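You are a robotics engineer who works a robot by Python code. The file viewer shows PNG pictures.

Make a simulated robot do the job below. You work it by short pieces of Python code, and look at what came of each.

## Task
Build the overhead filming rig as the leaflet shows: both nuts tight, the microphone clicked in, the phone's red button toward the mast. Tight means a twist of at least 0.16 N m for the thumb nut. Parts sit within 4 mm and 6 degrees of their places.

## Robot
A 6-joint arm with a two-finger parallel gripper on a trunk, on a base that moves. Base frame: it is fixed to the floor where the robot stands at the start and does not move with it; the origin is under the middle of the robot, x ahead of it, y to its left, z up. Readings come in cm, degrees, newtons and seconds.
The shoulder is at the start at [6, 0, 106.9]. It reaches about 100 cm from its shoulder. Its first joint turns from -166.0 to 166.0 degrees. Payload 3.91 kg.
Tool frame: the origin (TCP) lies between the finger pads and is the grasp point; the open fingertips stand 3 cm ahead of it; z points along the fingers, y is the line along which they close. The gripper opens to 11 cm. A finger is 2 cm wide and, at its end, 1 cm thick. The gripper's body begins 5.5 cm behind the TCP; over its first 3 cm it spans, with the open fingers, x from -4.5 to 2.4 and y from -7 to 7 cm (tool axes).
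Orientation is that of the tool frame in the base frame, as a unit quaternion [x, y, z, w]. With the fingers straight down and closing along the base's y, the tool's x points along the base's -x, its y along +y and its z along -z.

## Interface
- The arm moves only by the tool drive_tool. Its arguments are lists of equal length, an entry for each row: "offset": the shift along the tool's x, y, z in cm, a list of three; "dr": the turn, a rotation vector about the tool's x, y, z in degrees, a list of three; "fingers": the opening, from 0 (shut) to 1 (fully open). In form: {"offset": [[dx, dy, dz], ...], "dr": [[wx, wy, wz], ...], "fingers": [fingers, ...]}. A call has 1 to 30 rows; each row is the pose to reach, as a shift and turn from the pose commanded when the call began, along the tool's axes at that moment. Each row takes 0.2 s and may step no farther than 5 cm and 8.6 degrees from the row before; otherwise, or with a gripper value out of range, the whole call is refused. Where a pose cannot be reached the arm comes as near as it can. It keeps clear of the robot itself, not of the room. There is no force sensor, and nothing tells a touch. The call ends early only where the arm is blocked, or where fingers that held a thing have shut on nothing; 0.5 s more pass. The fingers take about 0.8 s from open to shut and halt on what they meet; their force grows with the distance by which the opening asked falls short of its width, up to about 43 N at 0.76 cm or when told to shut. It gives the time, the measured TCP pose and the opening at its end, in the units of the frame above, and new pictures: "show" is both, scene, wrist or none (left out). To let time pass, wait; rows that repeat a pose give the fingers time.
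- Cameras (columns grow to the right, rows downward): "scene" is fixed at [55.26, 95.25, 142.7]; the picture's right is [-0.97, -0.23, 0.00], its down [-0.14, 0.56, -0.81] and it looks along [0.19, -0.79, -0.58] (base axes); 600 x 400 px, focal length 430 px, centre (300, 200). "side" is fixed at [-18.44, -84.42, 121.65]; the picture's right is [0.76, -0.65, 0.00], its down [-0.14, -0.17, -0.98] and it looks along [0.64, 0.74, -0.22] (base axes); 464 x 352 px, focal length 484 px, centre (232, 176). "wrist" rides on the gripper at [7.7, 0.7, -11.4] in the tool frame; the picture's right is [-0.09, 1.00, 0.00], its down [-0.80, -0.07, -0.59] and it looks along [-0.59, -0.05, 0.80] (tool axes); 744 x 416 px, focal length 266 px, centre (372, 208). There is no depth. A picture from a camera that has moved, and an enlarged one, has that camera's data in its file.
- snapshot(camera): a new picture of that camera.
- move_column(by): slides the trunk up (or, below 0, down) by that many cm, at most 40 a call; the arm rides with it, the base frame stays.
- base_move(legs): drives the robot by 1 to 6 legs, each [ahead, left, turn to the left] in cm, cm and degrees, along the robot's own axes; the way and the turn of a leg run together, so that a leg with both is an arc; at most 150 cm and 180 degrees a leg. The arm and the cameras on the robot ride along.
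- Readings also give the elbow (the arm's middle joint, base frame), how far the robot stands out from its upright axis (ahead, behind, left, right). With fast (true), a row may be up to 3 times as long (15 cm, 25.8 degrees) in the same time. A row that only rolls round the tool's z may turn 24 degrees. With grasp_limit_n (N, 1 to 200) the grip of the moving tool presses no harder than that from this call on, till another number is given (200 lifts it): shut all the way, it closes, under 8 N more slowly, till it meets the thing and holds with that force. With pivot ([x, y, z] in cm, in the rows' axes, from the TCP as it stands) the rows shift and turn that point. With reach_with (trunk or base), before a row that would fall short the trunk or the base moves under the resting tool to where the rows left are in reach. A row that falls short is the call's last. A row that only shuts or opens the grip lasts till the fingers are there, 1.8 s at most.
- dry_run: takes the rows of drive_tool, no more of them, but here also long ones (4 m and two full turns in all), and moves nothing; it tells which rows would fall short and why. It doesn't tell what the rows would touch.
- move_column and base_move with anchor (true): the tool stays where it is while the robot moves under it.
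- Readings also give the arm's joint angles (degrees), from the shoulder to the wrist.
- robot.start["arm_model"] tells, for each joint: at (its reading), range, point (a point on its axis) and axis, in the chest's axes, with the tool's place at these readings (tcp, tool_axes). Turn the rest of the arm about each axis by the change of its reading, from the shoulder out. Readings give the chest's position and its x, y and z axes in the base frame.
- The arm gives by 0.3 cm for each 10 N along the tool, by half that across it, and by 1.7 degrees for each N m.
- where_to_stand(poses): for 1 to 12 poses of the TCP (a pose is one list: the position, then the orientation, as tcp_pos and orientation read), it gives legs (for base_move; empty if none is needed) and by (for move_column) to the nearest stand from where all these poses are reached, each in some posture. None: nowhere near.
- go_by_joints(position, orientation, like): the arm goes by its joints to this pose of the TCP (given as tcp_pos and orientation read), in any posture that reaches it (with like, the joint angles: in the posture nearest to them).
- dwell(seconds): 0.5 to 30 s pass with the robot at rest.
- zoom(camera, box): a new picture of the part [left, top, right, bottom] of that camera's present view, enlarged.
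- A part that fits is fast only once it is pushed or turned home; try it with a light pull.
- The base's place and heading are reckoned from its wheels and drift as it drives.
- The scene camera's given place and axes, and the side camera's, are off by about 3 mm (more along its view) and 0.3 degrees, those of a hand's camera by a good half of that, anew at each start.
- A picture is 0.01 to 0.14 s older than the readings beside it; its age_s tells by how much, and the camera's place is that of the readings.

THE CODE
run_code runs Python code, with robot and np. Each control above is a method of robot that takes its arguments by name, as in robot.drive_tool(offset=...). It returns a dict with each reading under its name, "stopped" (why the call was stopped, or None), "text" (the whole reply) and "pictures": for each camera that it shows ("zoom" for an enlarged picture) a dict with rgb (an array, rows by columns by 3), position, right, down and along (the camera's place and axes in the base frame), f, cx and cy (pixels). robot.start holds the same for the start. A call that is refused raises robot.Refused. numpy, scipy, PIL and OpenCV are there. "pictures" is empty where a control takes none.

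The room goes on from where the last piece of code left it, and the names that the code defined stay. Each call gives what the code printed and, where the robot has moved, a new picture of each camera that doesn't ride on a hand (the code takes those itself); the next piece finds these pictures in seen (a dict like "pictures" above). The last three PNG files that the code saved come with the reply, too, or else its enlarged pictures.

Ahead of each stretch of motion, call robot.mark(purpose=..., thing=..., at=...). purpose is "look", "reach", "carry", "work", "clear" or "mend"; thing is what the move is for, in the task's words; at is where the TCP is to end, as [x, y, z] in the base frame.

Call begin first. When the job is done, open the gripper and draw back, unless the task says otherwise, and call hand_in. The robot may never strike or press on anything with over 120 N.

Request:
begin()

```text
The code runs in /workdir/runs/start0.
time_s: 0.0
tcp_pos: [43.2, -25.14, 113.06]
orientation: [0.001, 1.0, 0.0, 0.0]
width: 11.0
joint angles: [25.6, 21.7, 0.0, 84.9, 0.0, 73.5, -25.6]
elbow: [16.14, -4.9, 148.78]
trunk travel left (down, up): [-48.4, 5.6]
robot x, y, heading: [0.05, 0.02, -0.2]
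stands out: [51.1, 28.0, 28.0, 32.1]
chest position: [0.1, -0.07, 106.89]
chest axes: [[1.0, 0.0, -0.0006], [0.0, 1.0, 0.0006], [0.0006, -0.0006, 1.0]]
at 0 s; pictures: scene, side
```

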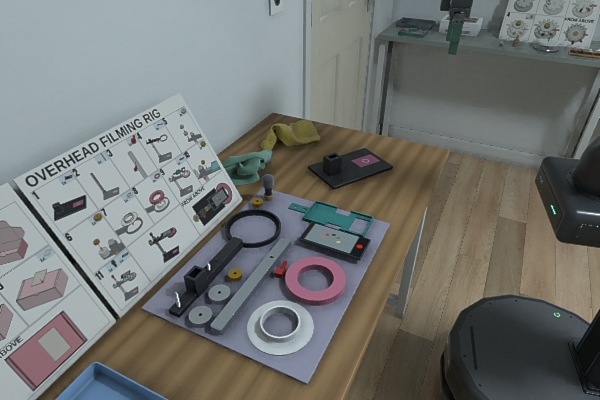

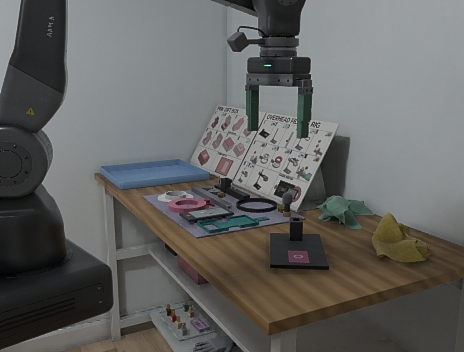

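```python
from PIL import Image
import json
def sv(r,name,key='zoom'):
    Image.fromarray(r['pictures'][key]['rgb']).save(name)
r=robot.zoom(camera='scene',box=[10,90,250,320]); sv(r,'a.png'); print(r['text'], r['pictures']['zoom']['rgb'].shape)
r=robot.zoom(camera='side',box=[230,105,340,215]); sv(r,'b.png')
r=robot.zoom(camera='scene',box=[140,140,400,390]); sv(r,'c.png')
print(robot.start.keys()); print(robot.start['arm_model'])
```

```text
1.74 times; it has an f, cx and cy of its own (400, 600, 3)
dict_keys(['stopped', 'text', 'time_s', 'tcp_pos', 'orientation', 'width', 'joint angles', 'elbow', 'trunk travel left (down, up)', 'robot x, y, heading', 'stands out', 'chest position', 'chest axes', 'pictures', 'arm_model'])
{'at': [25.61, 21.67, 0.0, 84.85, 0.0, 73.47, -25.61], 'range': [[-164.0, 164.0], [-84.0, 118.0], [0.0, 0.0], [2.0, 152.0], [-164.0, 164.0], [-115.0, 115.0], [-172.0, 172.0]], 'point': [[5.94, 0.06, -17.98], [5.93, 0.07, 0.02], [10.22, -1.98, 12.01], [16.03, -4.76, 41.83], [24.72, -8.92, 33.77], [43.07, -24.94, 26.83], [43.08, -24.94, 19.83]], 'axis': [[0.0006, -0.0006, -1.0], [0.4322, 0.9018, -0.0003], [0.0, 0.0, 0.0], [0.4322, 0.9018, -0.0003], [0.8647, -0.4145, -0.2836], [0.4322, 0.9018, -0.0004], [0.0007, -0.0008, -1.0]], 'slides': [False, False, False, False, False, False, False], 'tcp': [43.08, -24.95, 6.33], 'tool_axes': [[-1.0, 0.0, -0.0007], [0.0, 1.0, -0.0008], [0.0007, -0.0008, -1.0]]}
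at 0 s; pictures: a.png, b.png, c.png
```

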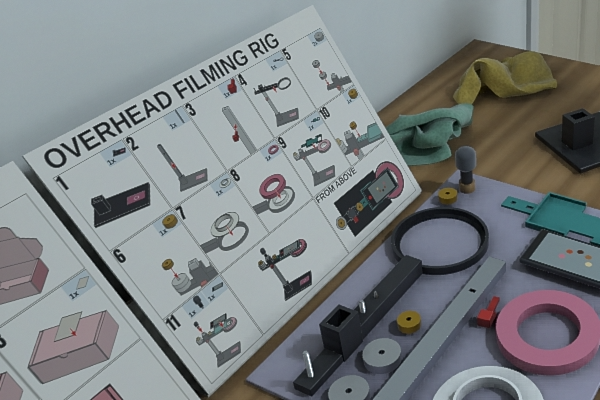

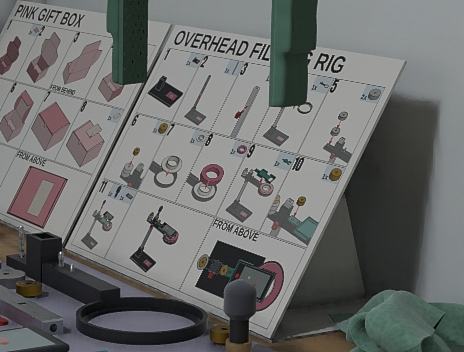

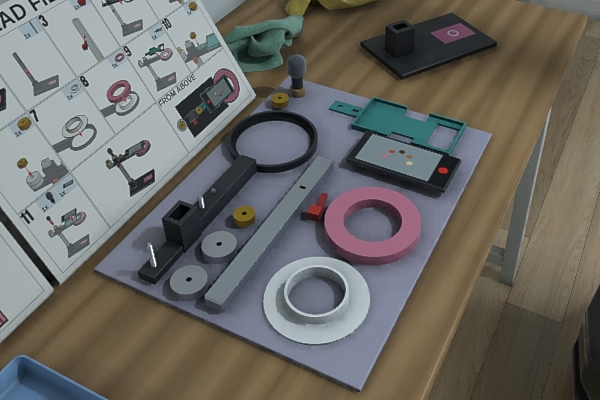

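```python
import cv2
def mosaic(cam,box,Z=6):
    P=robot.snapshot(camera=cam)['pictures'][cam]
    H,W=P['rgb'].shape[:2]
    w=W/Z;h=H/Z
    x0,y0,x1,y1=box
    out=np.zeros((int((y1-y0)*Z),int((x1-x0)*Z),3),np.uint8)
    xs=np.arange(x0,x1,w-4); ys=np.arange(y0,y1,h-4)
    for y in ys:
        for x in xs:
            xx=min(x,W-w); yy=min(y,H-h)
            z=robot.zoom(camera=cam,box=[float(xx),float(yy),float(xx+w),float(yy+h)])['pictures']['zoom']
            s=P['f']*Z/z['f']
            # map zoom px -> mosaic px (continuous coords)
            tx=(P['cx']-x0)*Z - s*z['cx']; ty=(P['cy']-y0)*Z - s*z['cy']
            M=np.array([[s,0,tx+0.5*s-0.5],[0,s,ty+0.5*s-0.5]])
            im=cv2.warpAffine(z['rgb'],M,(out.shape[1],out.shape[0]),flags=cv2.INTER_CUBIC)
            m=cv2.warpAffine(np.ones(z['rgb'].shape[:2],np.uint8)*255,M,(out.shape[1],out.shape[0]))==255
            out[m]=im[m]
    C=dict(P); C['rgb']=out; C['f']=P['f']*Z; C['cx']=(P['cx']-x0)*Z; C['cy']=(P['cy']-y0)*Z
    return C
z=robot.zoom(camera='scene',box=[10,90,110,156.67])['pictures']['zoom']
print({k:v for k,v in z.items() if k!='rgb'})
print({k:v for k,v in robot.start['pictures']['scene'].items() if k!='rgb'})
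MS=mosaic('scene',[0,80,460,400])
im=MS['rgb']
src=np.float32([[19,182],[181,93],[244,203],[120,317]])
src=(src-[0,80])*6
dst=np.float32([[0,0],[1800,0],[1800,1400],[0,1400]])
Hh=cv2.getPerspectiveTransform(np.float32(src),dst)
L=cv2.warpPerspective(im,Hh,(1800,1400),flags=cv2.INTER_CUBIC)
Image.fromarray(L).save('leaf.png')
```

```text
{'position': array([ 55.26,  95.25, 142.7 ]), 'right': array([-0.9724, -0.2332,  0.    ]), 'down': array([-0.1354,  0.5646, -0.8142]), 'along': array([ 0.1899, -0.7917, -0.5806]), 'f': 2580.1, 'cx': 1739.3, 'cy': 659.7, 'age_s': 0.099}
{'position': array([ 55.26,  95.25, 142.7 ]), 'right': array([-0.9724, -0.2332,  0.    ]), 'down': array([-0.1354,  0.5646, -0.8142]), 'along': array([ 0.1899, -0.7917, -0.5806]), 'f': 430.2, 'cx': 300.0, 'cy': 200.0, 'age_s': 0.099}
at 0 s; pictures: leaf.png
```

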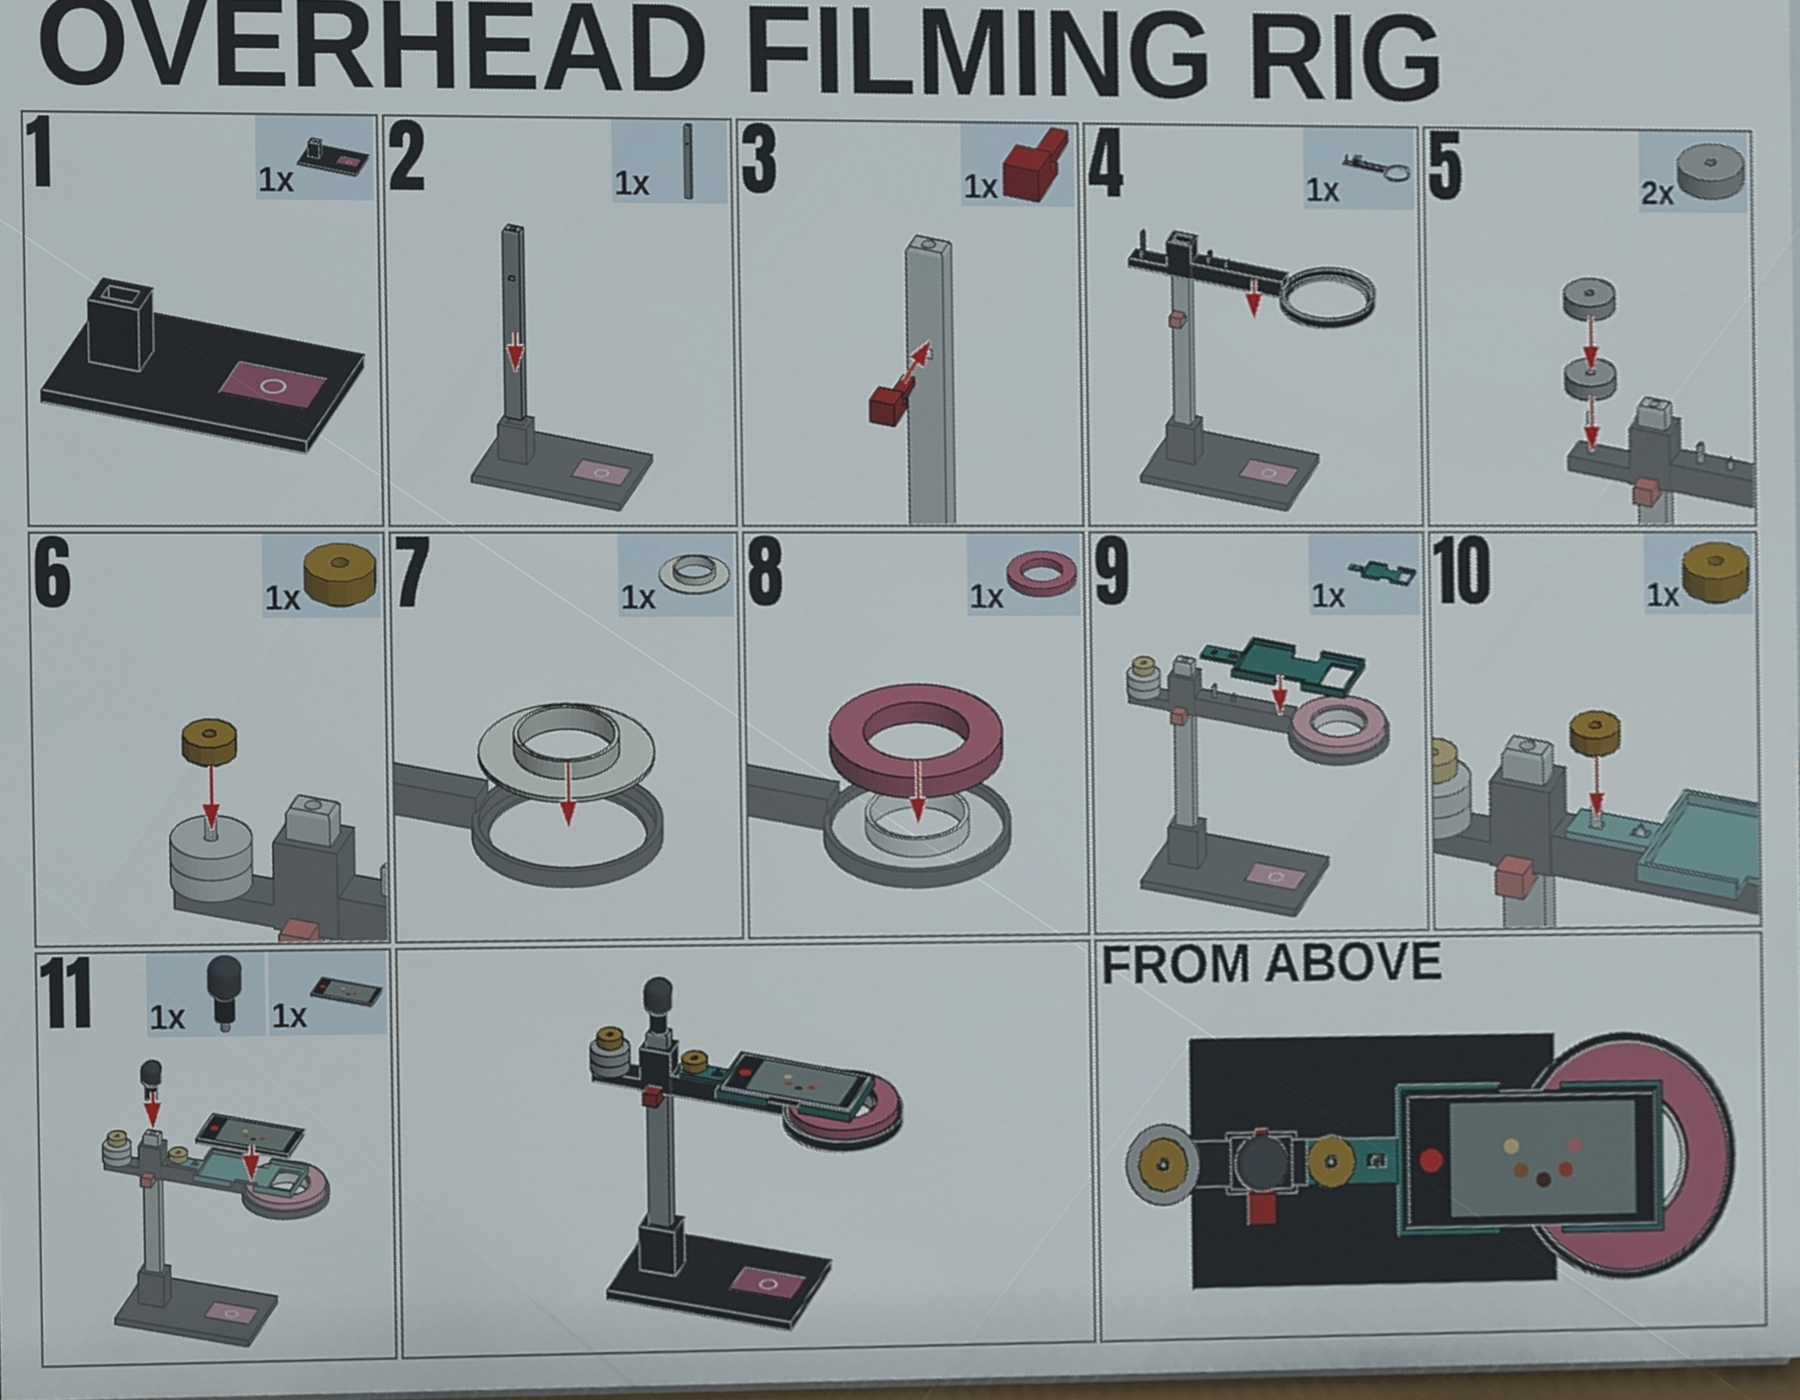

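```python
def mosaic(cam,box,Z=6):
    P=robot.snapshot(camera=cam)['pictures'][cam]
    H,W=P['rgb'].shape[:2]
    w=W/Z;h=H/Z
    x0,y0,x1,y1=box
    out=np.zeros((int((y1-y0)*Z),int((x1-x0)*Z),3),np.uint8)
    nx=max(1,int(np.ceil((x1-x0-w)/(w-3)))+1); ny=max(1,int(np.ceil((y1-y0-h)/(h-3)))+1)
    xs=np.linspace(x0,max(x0,x1-w),nx); ys=np.linspace(y0,max(y0,y1-h),ny)
    for y in ys:
        for x in xs:
            xx=max(0,min(x,W-w)); yy=max(0,min(y,H-h))
            z=robot.zoom(camera=cam,box=[float(xx),float(yy),float(xx+w),float(yy+h)])['pictures']['zoom']
            s=P['f']*Z/z['f']
            tx=(P['cx']-x0)*Z - s*z['cx']; ty=(P['cy']-y0)*Z - s*z['cy']
            M=np.array([[s,0,tx+0.5*s-0.5],[0,s,ty+0.5*s-0.5]])
            im=cv2.warpAffine(z['rgb'],M,(out.shape[1],out.shape[0]),flags=cv2.INTER_CUBIC,borderMode=cv2.BORDER_REPLICATE)
            m=cv2.warpAffine(np.ones(z['rgb'].shape[:2],np.uint8)*255,M,(out.shape[1],out.shape[0]))>100
            out[m]=im[m]
    C=dict(P); C['rgb']=out; C['f']=P['f']*Z; C['cx']=(P['cx']-x0)*Z; C['cy']=(P['cy']-y0)*Z
    return C
def save(C,name,g=1.0):
    im=C['rgb'] if isinstance(C,dict) else C
    if g!=1.0: im=(255*(im/255.)**g).astype(np.uint8)
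    Image.fromarray(im).save(name)
S0=mosaic('scene',[135,135,400,390]); save(S0,'a.png',0.75)
D0=mosaic('side',[140,170,340,280]); save(D0,'b.png',0.75)
W0=mosaic('wrist',[0,0,744,416],2); save(W0,'c.png',0.75)
print({k:v for k,v in W0.items() if k!='rgb'});print({k:v for k,v in D0.items() if k!='rgb'})
```

```text
{'position': array([ 35.45, -24.39, 124.58]), 'right': array([8.94e-02, 9.96e-01, 7.00e-04]), 'down': array([ 0.8009, -0.0723,  0.5943]), 'along': array([ 0.592 , -0.0526, -0.8042]), 'f': 532.8, 'cx': 744.0, 'cy': 416.0, 'age_s': 0.023}
{'position': array([-18.44, -84.42, 121.65]), 'right': array([ 0.7557, -0.6549,  0.    ]), 'down': array([-0.1445, -0.1668, -0.9753]), 'along': array([ 0.6387,  0.7371, -0.2207]), 'f': 2901.6000000000004, 'cx': 552.0, 'cy': 36.0, 'age_s': 0.094}
at 0 s; pictures: a.png, b.png, c.png
```

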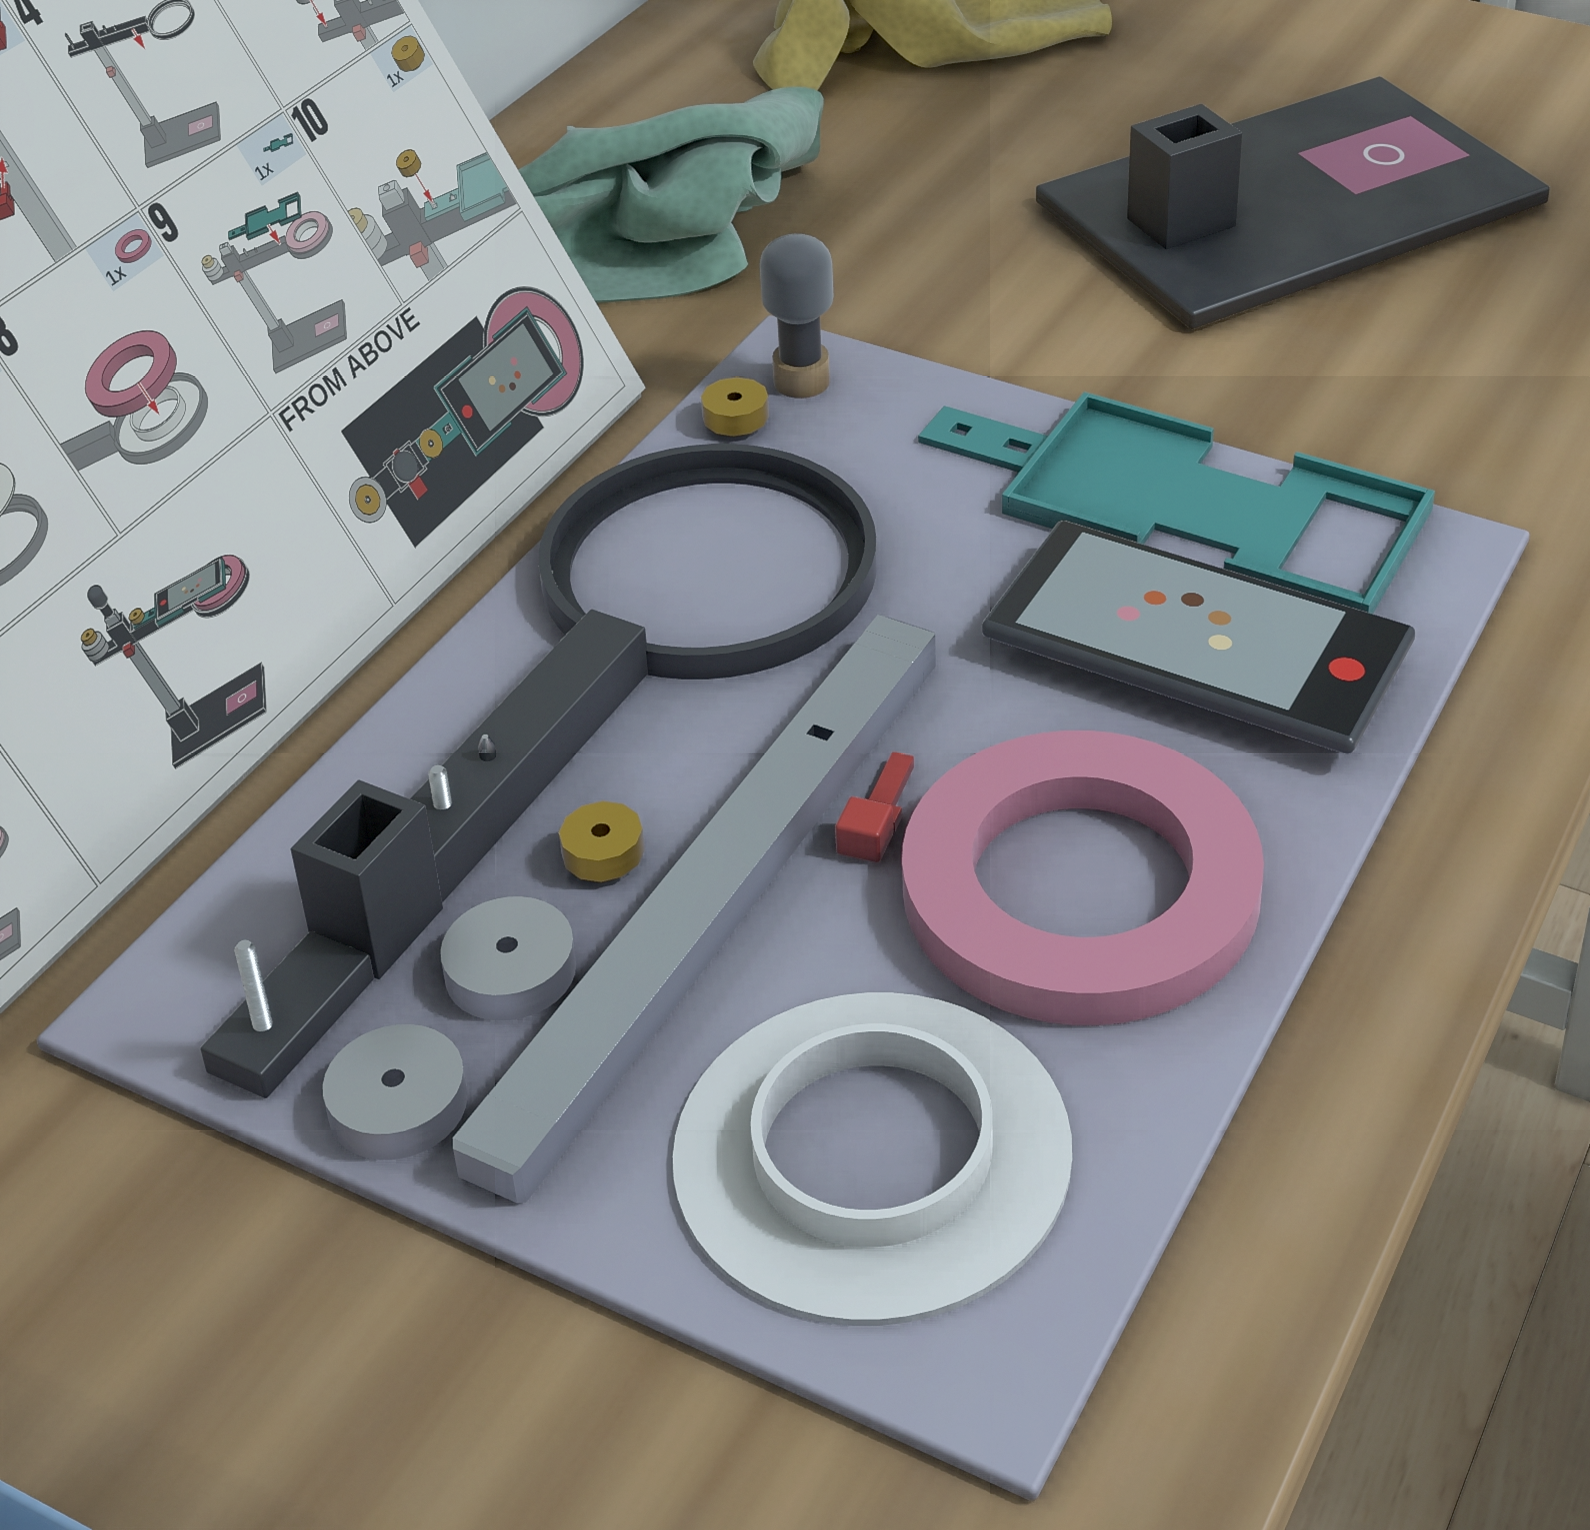

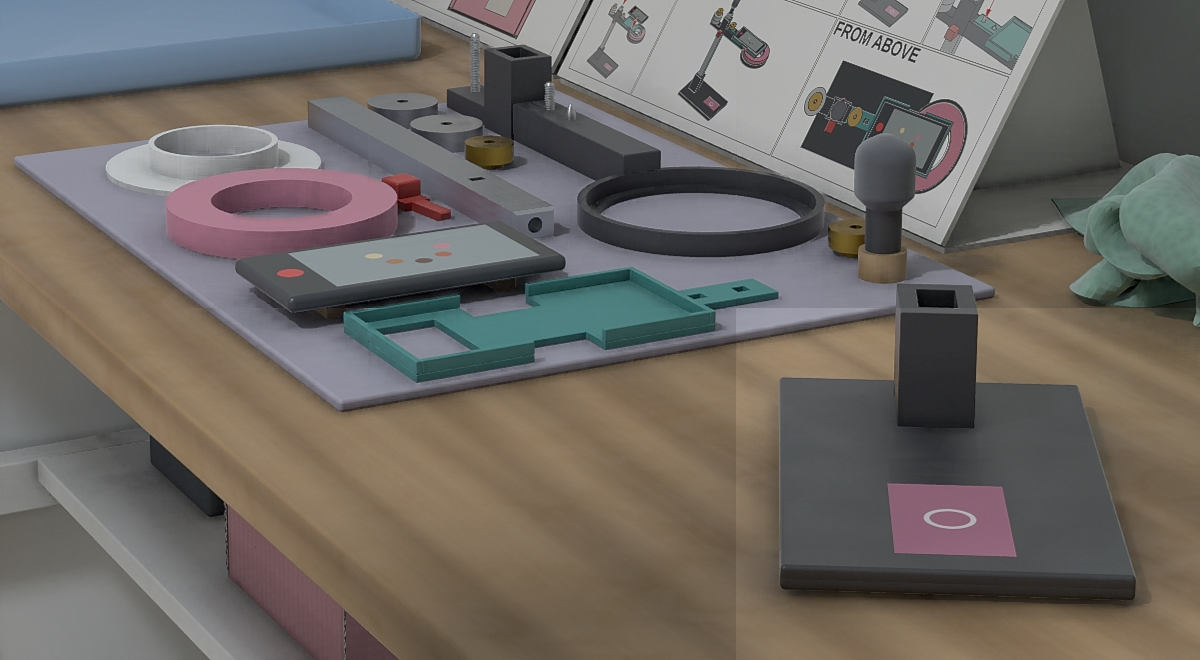

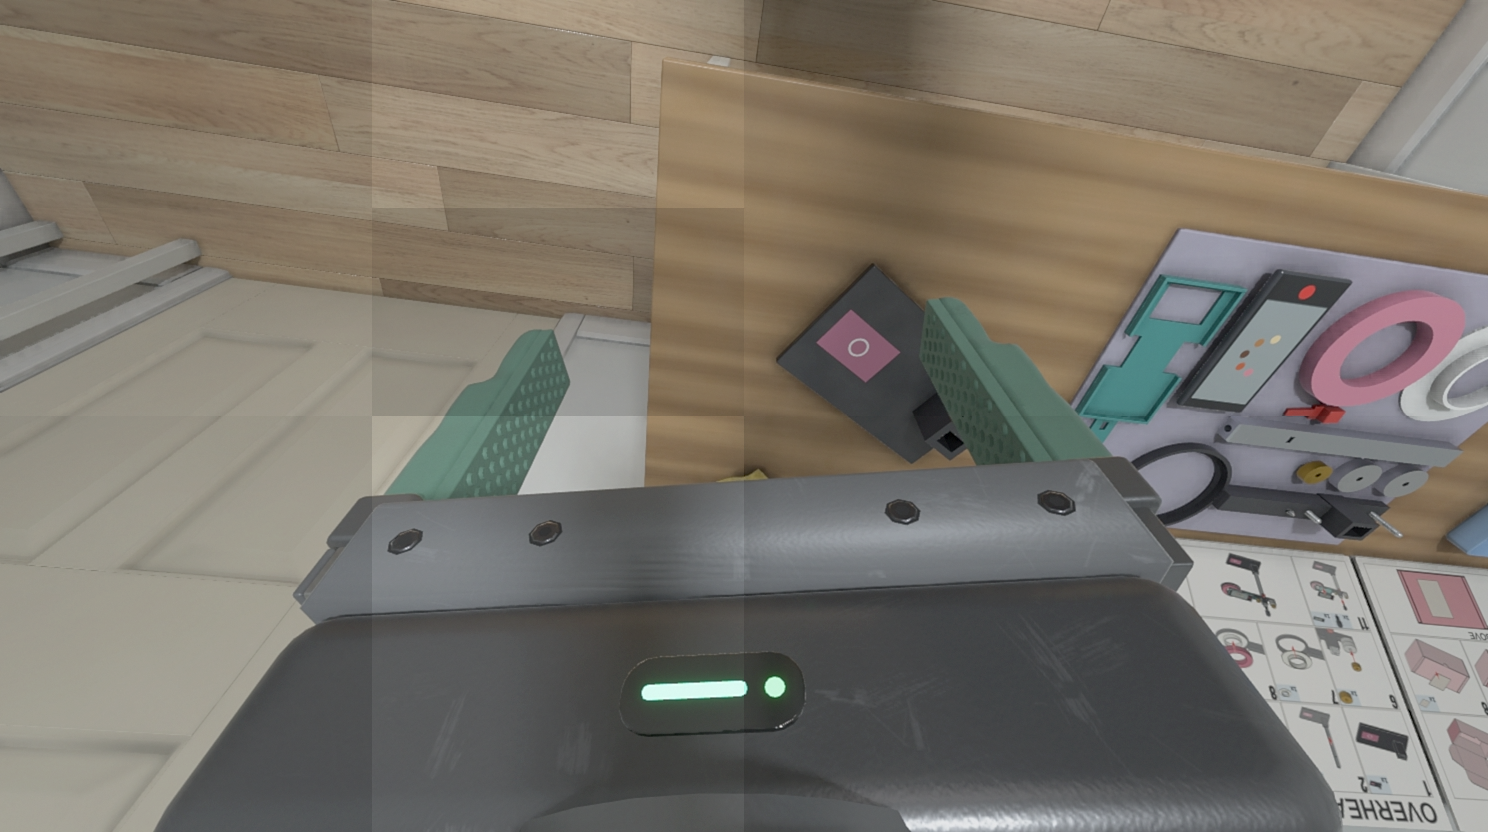

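```python
from scipy.spatial.transform import Rotation as Rot
from scipy.optimize import least_squares
np.set_printoptions(precision=3,suppress=True,linewidth=150)
def Rc(C):
    M=np.array([C['right'],C['down'],C['along']],float).T
    U,_,Vt=np.linalg.svd(M); return U@Vt
def proj(C,P):
    q=(np.asarray(P,float)-C['position'])@Rc(C)
    return np.stack([C['cx']+C['f']*q[...,0]/q[...,2],C['cy']+C['f']*q[...,1]/q[...,2]],-1)
def ray(C,uv):
    d=Rc(C)@np.array([(uv[0]-C['cx'])/C['f'],(uv[1]-C['cy'])/C['f'],1]); return d/np.linalg.norm(d)
def onz(C,uv,z):
    d=ray(C,uv); return C['position']+d*(z-C['position'][2])/d[2]
def tri(obs):
    A=np.zeros((3,3));b=np.zeros(3)
    for C,uv in obs:
        d=ray(C,uv);M=np.eye(3)-np.outer(d,d);A+=M;b+=M@C['position']
    p=np.linalg.solve(A,b)
    return p,[round(float(np.linalg.norm(np.cross(p-C['position'],ray(C,uv)))),3) for C,uv in obs]
pts={'mat near-right':((1529,533),(341,403)),'mat near-left':((1033,1492),(15,158)),'mat far-right':((775,313),(995,288)),
'sock top':((1186,129),(936,298)),'mark':((1384,154),(950,519)),'mast hole':((820,732),(477,179)),
'nutA':((600,830),(489,142)),'nutB':((734,397),(852,226)),'w1':((507,944),(446,122)),'w2':((393,1077),(403,101)),
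'stud long':((244,942),(475,33)),'stud short':((437,767),(549,82)),'pin':((485,734),(571,104)),'red':((1347,669),(290,273)),
'hole1':((961,428),(740,289)),'hole2':((1016,444),(697,296)),'mic top':((797,240),(885,134))}
for k,(a,b) in pts.items(): print(k,*tri([(S0,a),(D0,b)]))
W0=mosaic('wrist',[320,20,744,300],6)
D0g=mosaic('side',[220,0,330,145],6); save(D0g,'b.png',0.75)
save(W0['rgb'][500:1600,300:1300],'a.png',0.7); save(W0['rgb'][500:1600,1200:],'c.png',0.7)
r=robot.snapshot(camera='wrist'); print(r['text'])
```

```text
mat near-right [53.056 11.986 78.24 ] [0.095, 0.095]
mat near-left [63.295 56.752 78.252] [0.012, 0.012]
mat far-right [86.997  4.036 78.312] [0.087, 0.087]
sock top [70.454 -6.702 83.955] [0.129, 0.129]
mark [ 61.934 -15.24   78.942] [0.148, 0.148]
mast hole [76.692 31.393 79.954] [0.083, 0.083]
nutA [82.634 37.547 79.741] [0.086, 0.086]
nutB [85.984 12.645 79.79 ] [0.15, 0.15]
w1 [83.835 42.945 79.627] [0.049, 0.049]
w2 [85.212 48.757 79.556] [0.045, 0.045]
stud long [90.013 47.747 83.217] [0.077, 0.077]
stud short [87.852 38.387 82.258] [0.106, 0.106]
pin [87.287 35.817 81.536] [0.111, 0.111]
red [58.998 23.911 80.104] [0.096, 0.096]
hole1 [76.588 11.171 78.753] [0.144, 0.144]
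hole2 [74.142 11.67  78.757] [0.097, 0.097]
mic top [84.146  8.955 85.61 ] [0.072, 0.072]
taken
at 0 s; pictures: b.png, a.png, c.png
```

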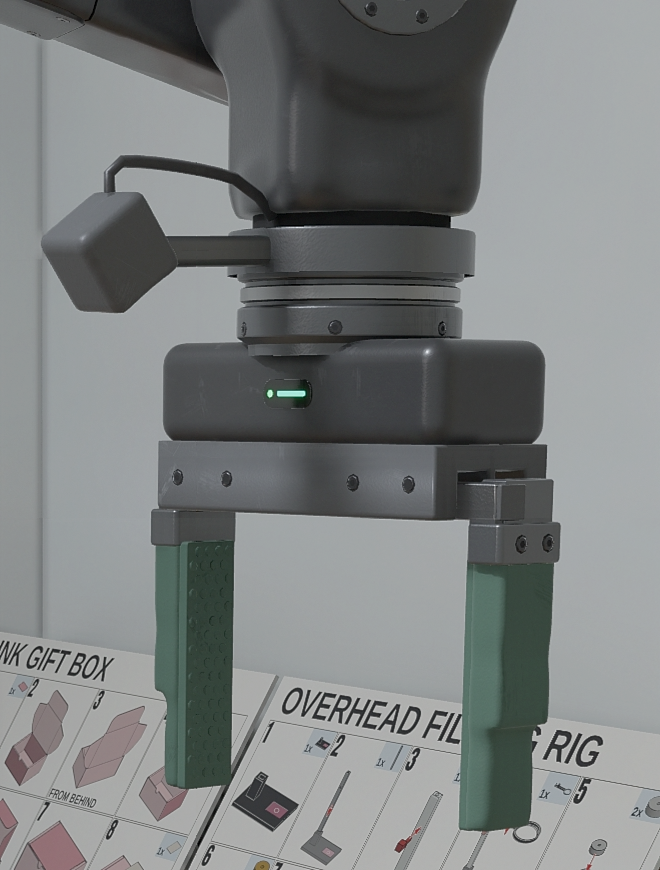

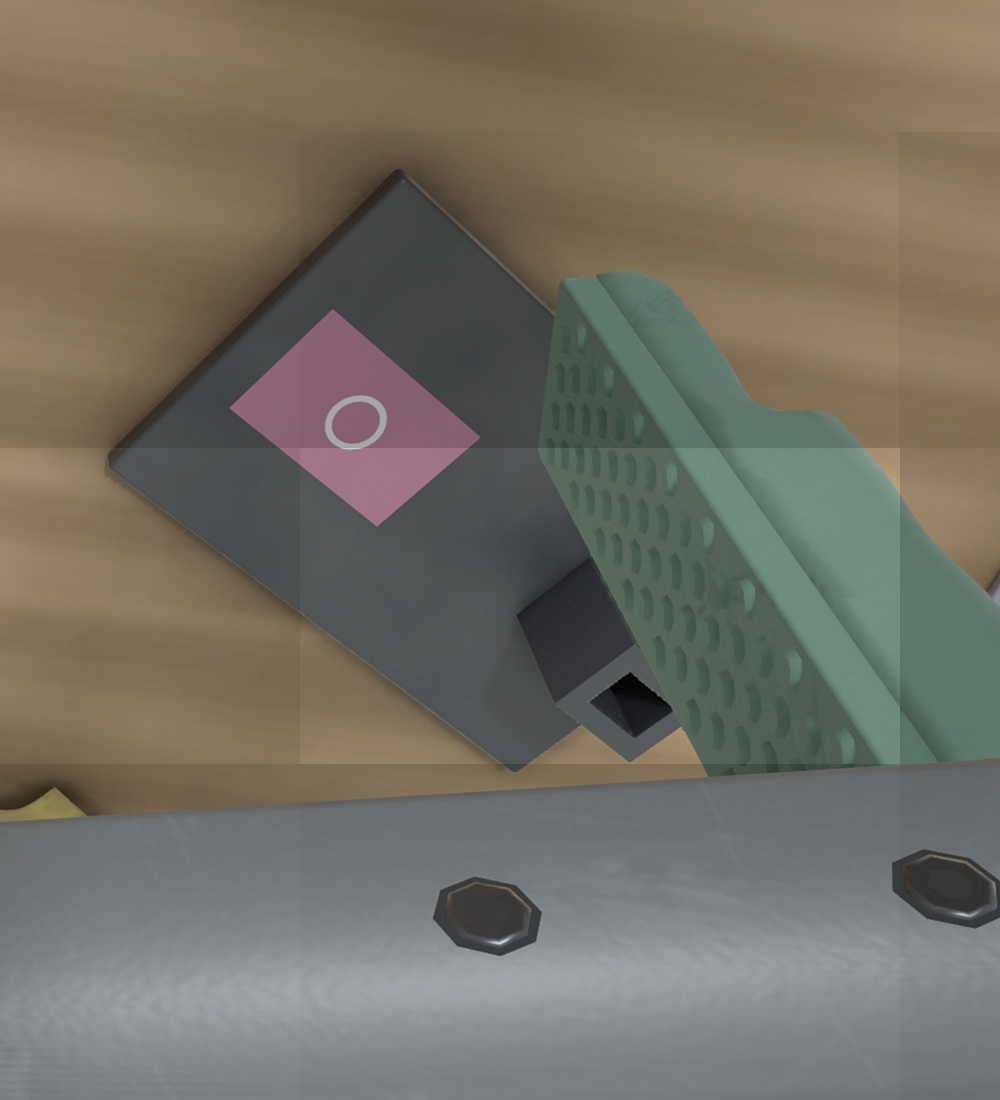

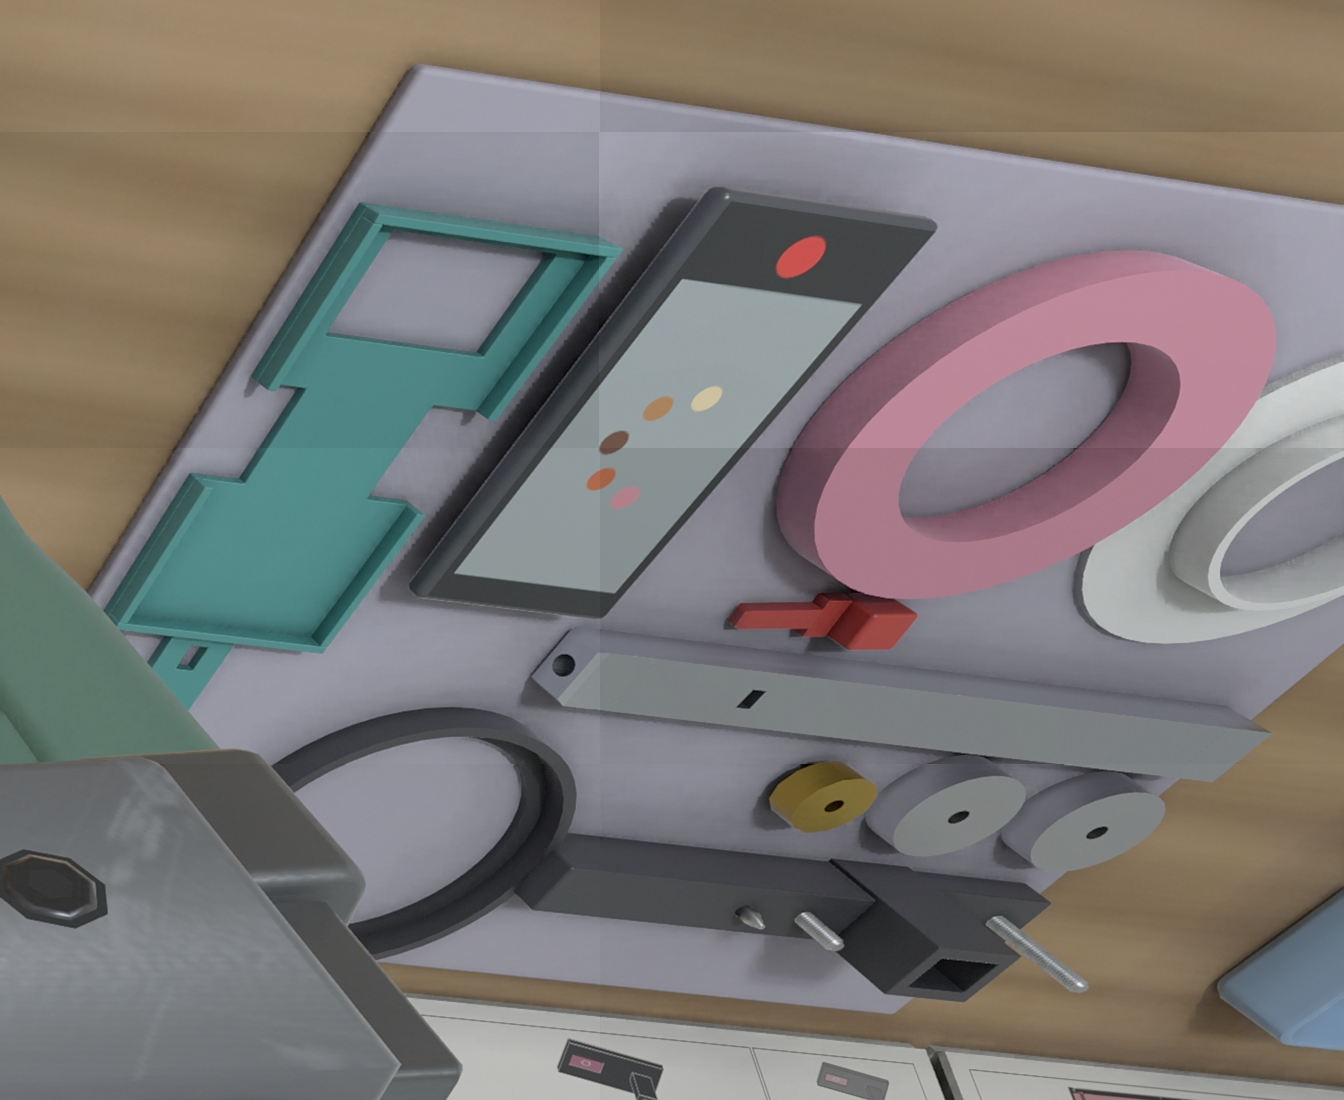

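```python
print({k:v for k,v in robot.start.items() if k not in('pictures','arm_model','text')})
def crop(C,box,s=3):
    x0,y0,x1,y1=[int(round(b)) for b in box]
    M=np.array([[s,0,-x0*s+0.5*s-0.5],[0,s,-y0*s+0.5*s-0.5]],float)
    im=cv2.warpAffine(C['rgb'],M,(int((x1-x0)*s),int((y1-y0)*s)),flags=cv2.INTER_CUBIC)
    K=dict(C);K['rgb']=im;K['f']=C['f']*s;K['cx']=(C['cx']-x0)*s;K['cy']=(C['cy']-y0)*s
    return K
def around(C,P,half,size=600):
    uv=proj(C,P); d=(np.array(P)-C['position'])@Rc(C)[:,2]; h=int(round(half*C['f']/d))
    x0=int(round(uv[0]))-h;y0=int(round(uv[1]))-h
    K=crop(C,[x0,y0,x0+2*h,y0+2*h],(size+0.01)/(2*h)); return K
def tile(Ks,name,g=0.75,cols=None):
    ims=[K['rgb'] if isinstance(K,dict) else K for K in Ks]
    cols=cols or len(ims)
    h=max(i.shape[0] for i in ims);w=max(i.shape[1] for i in ims)
    rows=-(-len(ims)//cols)
    out=np.zeros((h*rows,w*cols,3),np.uint8)
    for n,i in enumerate(ims): out[(n//cols)*h:(n//cols)*h+i.shape[0],(n%cols)*w:(n%cols)*w+i.shape[1]]=i
    save(out,name,g)
pinc,_=tri([(S0,(880,805)),(D0,(412,200))]); print(pinc)
Kp=[around(C,pinc,3.5) for C in (S0,D0,W0)]; tile(Kp,'a.png')
Ks=[around(C,[70.45,-6.7,83.5],3.5) for C in (S0,D0,W0)]; tile(Ks,'b.png',0.5)
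src=(np.float32([[19,182],[181,93],[244,203],[120,317]])-[0,80])*6
L2=cv2.warpPerspective(MS['rgb'],cv2.getPerspectiveTransform(np.float32(src),dst*2),(3600,2800),flags=cv2.INTER_CUBIC)
tile([L2[240:1040,1480:2180],L2[1900:2700,1150:1850],L2[1900:2700,2200:2900]],'c.png')
```

```text
{'stopped': None, 'time_s': 0.0, 'tcp_pos': [43.2, -25.14, 113.06], 'orientation': [0.001, 1.0, 0.0, 0.0], 'width': 11.0, 'joint angles': [25.6, 21.7, 0.0, 84.9, 0.0, 73.5, -25.6], 'elbow': [16.14, -4.9, 148.78], 'trunk travel left (down, up)': [-48.4, 5.6], 'robot x, y, heading': [0.05, 0.02, -0.2], 'stands out': [51.1, 28.0, 28.0, 32.1], 'chest position': [0.1, -0.07, 106.89], 'chest axes': [[1.0, 0.0, -0.0006], [0.0, 1.0, 0.0006], [0.0006, -0.0006, 1.0]]}
[73.919 33.425 78.903]
at 0 s; pictures: a.png, b.png
```

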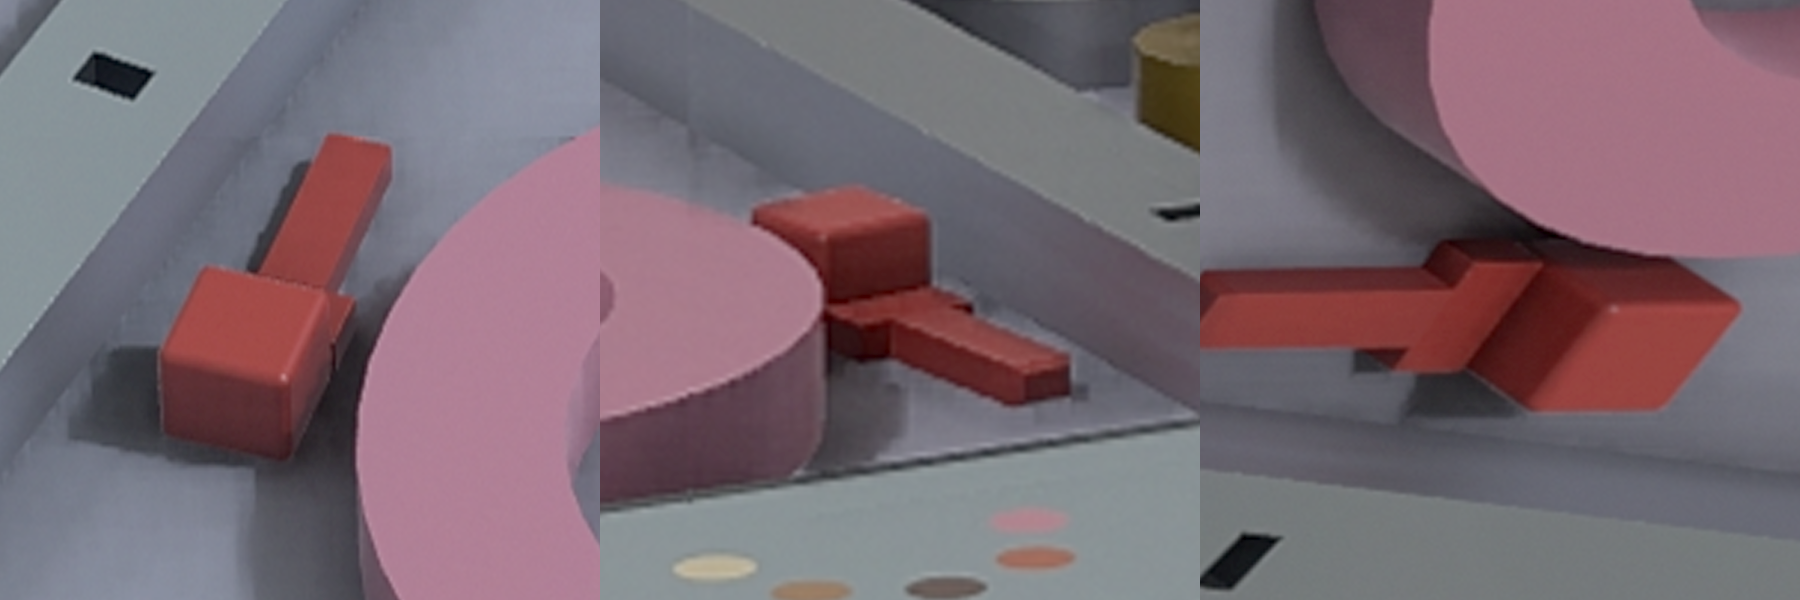

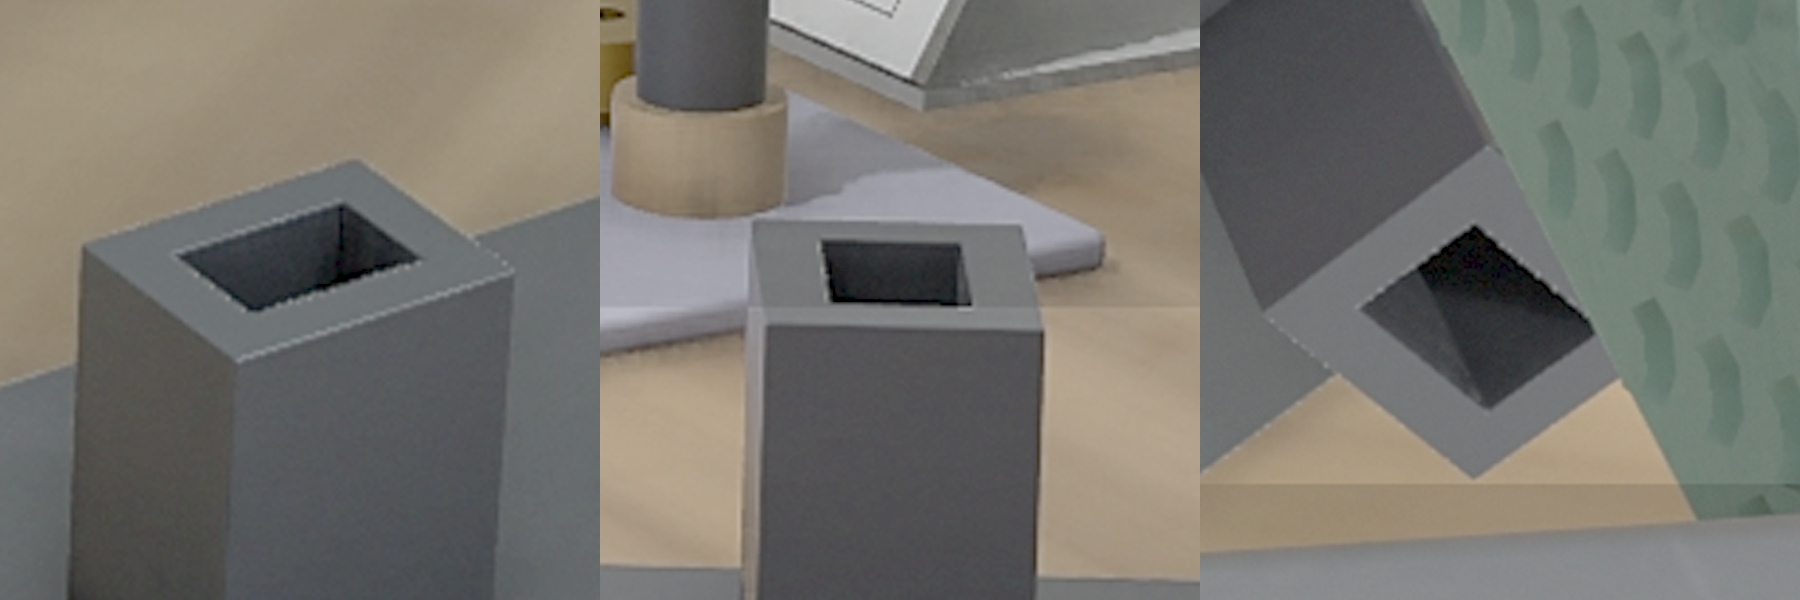

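```python
from scipy import ndimage as ndi
def samp(im,uv):
    uv=np.asarray(uv,float)
    co=[uv[...,1]-0.5,uv[...,0]-0.5]
    return np.stack([ndi.map_coordinates(im[...,c],co,order=1,mode='nearest',output=float) for c in range(3)],-1)
def blob(C,uv,r):
    # sub-pixel centroid of the uniformly coloured blob at uv
    im=C['rgb'];u,v=int(uv[0]),int(uv[1])
    w=cv2.GaussianBlur(im[v-r:v+r+1,u-r:u+r+1].astype(np.float32),(0,0),0.6)
    c=w[r-1:r+2,r-1:r+2].reshape(-1,3).mean(0)
    bg=np.median(np.concatenate([w[0],w[-1],w[:,0],w[:,-1]]),0)
    a=((w-bg)@(c-bg))/((c-bg)@(c-bg))
    res=np.linalg.norm(w-bg-a[...,None]*(c-bg),axis=-1)/np.linalg.norm(c-bg)
    lab,n=ndi.label((a>0.5)&(res<0.5)); m=lab==lab[r,r]
    m=ndi.binary_fill_holes(m)
    wt=np.clip((a-0.25)*2,0,1)*ndi.binary_dilation(m,iterations=1); wt[ndi.binary_erosion(m)]=1
    yy,xx=np.mgrid[:2*r+1,:2*r+1]
    return np.array([u-r+0.5+(wt*xx).sum()/wt.sum(),v-r+0.5+(wt*yy).sum()/wt.sum()])
wa=lambda x,y:(x+300,y+500); wc=lambda x,y:(x+1200,y+500)
F={'red':[((1347,669),24),((290,273),18),(wc(801,257),30)],
'cream':[((1220,642),15),((374,256),12),(wc(706,398),22)],
'tan':[((1219,618),15),((393,261),12),(wc(658,408),22)],
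'brown':[((1192,599),15),((424,260),11),(wc(614,442),20)],
'orange':[((1155,597),15),((443,254),12),(wc(601,478),18)],
'pink':[((1128,613),15),((442,246),12),(wc(625,497),18)],
'label':[((1350,160),130),((920,500),110),(wa(350,360),190)],
'nutA':[((600,830),14),((489,142),0),(wc(834,806),14)],
'w1':[((507,944),16),((446,122),0),(wc(958,817),16)],
'w2':[((393,1077),16),((403,101),0),(wc(1097,833),16)],
'mhole':[((820,732),18),((477,179),0),(wc(751,699),20)]}
cams=[S0,D0,W0]
OBS={}
for k,v in F.items():
    OBS[k]={i:(blob(cams[i],uv,r) if r else np.array(uv,float)+0.3) for i,(uv,r) in enumerate(v)}
    print(k,[OBS[k][i].round(1) for i in range(3)],*tri([(cams[i],OBS[k][i]) for i in range(3)]))
del OBS['label']
def back(K,C,uv): return (np.array(uv,float)-[K['cx'],K['cy']])*C['f']/K['f']+[C['cx'],C['cy']]
sk={'s1':[(177,256),(961-600,243),None],'s2':[(343,202),(971-600,305),(1359-1200,307)],'s3':[(420,259),(829-600,302),(1474-1200,223)],'s4':[(253,313),(820-600,239),None]}
sk['s1'][2]=(1489-1200,410)
for k,v in sk.items():
    OBS[k]={i:back(Ks[i],cams[i],uv) for i,uv in enumerate(v) if uv}
    print(k,*tri([(cams[i],u) for i,u in OBS[k].items()]))
lb={'l1':[(1298,154),(1003,487),wa(377,527)],'l2':[(1410,116.5),(1016,557),wa(229,408)],'l3':[(1470,154.5),(894,553),wa(333,309)],'l4':[(1357,193.5),(888,483.5),wa(481,437)]}
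for k,v in lb.items():
    OBS[k]={i:np.array(uv,float) for i,uv in enumerate(v) if uv}
    print(k,*tri([(cams[i],u) for i,u in OBS[k].items()]))
W0g=mosaic('wrist',[140,130,610,380],4); save(W0g,'a.png',0.75)
```

```text
red [array([1346.8,  669.1]), array([290.6, 273.1]), array([2001. ,  757.1])] [59.052 23.811 80.052] [0.041, 0.159, 0.128]
cream [array([1220.3,  642.3]), array([373.9, 256.1]), array([1906.7,  898.8])] [63.757 23.412 80.043] [0.042, 0.164, 0.133]
tan [array([1219.6,  618. ]), array([394.7, 261.4]), array([1858.1,  908.8])] [63.995 22.066 80.041] [0.051, 0.168, 0.13]
brown [array([1192.5,  599.7]), array([424. , 260.5]), array([1813.9,  942.9])] [65.157 21.257 80.04 ] [0.049, 0.168, 0.133]
orange [array([1155. ,  597.9]), array([443.4, 254.1]), array([1801.3,  979.1])] [66.54  21.482 80.038] [0.053, 0.167, 0.128]
pink [array([1128.4,  613.5]), array([441.9, 245.9]), array([1825.1,  997.7])] [67.345 22.591 80.034] [0.048, 0.17, 0.135]
label [array([1383.6,  154.8]), array([950.4, 520.4]), array([654.6, 919.8])] [ 61.864 -15.426  78.839] [0.203, 0.181, 0.15]
nutA [array([600.7, 830.2]), array([489.3, 142.3]), array([2034.2, 1306.2])] [82.707 37.423 79.671] [0.014, 0.184, 0.174]
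w1 [array([507. , 944.8]), array([446.3, 122.3]), array([2158.7, 1317.2])] [83.94  42.816 79.512] [0.021, 0.197, 0.208]
w2 [array([ 393.1, 1078. ]), array([403.3, 101.3]), array([2297.2, 1332.8])] [85.317 48.666 79.466] [0.034, 0.162, 0.184]
mhole [array([820.4, 732.6]), array([477.3, 179.3]), array([1951.1, 1199.4])] [76.75  31.283 79.883] [0.02, 0.164, 0.15]
s1 [71.832 -6.634 83.892] [0.102, 0.155, 0.113]
s2 [70.123 -8.33  83.901] [0.131, 0.185, 0.14]
s3 [68.997 -7.173 83.901] [0.152, 0.197, 0.142]
s4 [70.721 -5.319 83.952] [0.123, 0.123]
l1 [ 65.999 -14.519  78.872] [0.136, 0.175, 0.125]
l2 [ 61.003 -19.467  78.878] [0.201, 0.218, 0.157]
l3 [ 57.776 -16.27   78.93 ] [0.192, 0.198, 0.118]
l4 [ 62.742 -11.341  78.933] [0.14, 0.16, 0.094]
at 0 s; pictures: a.png
```

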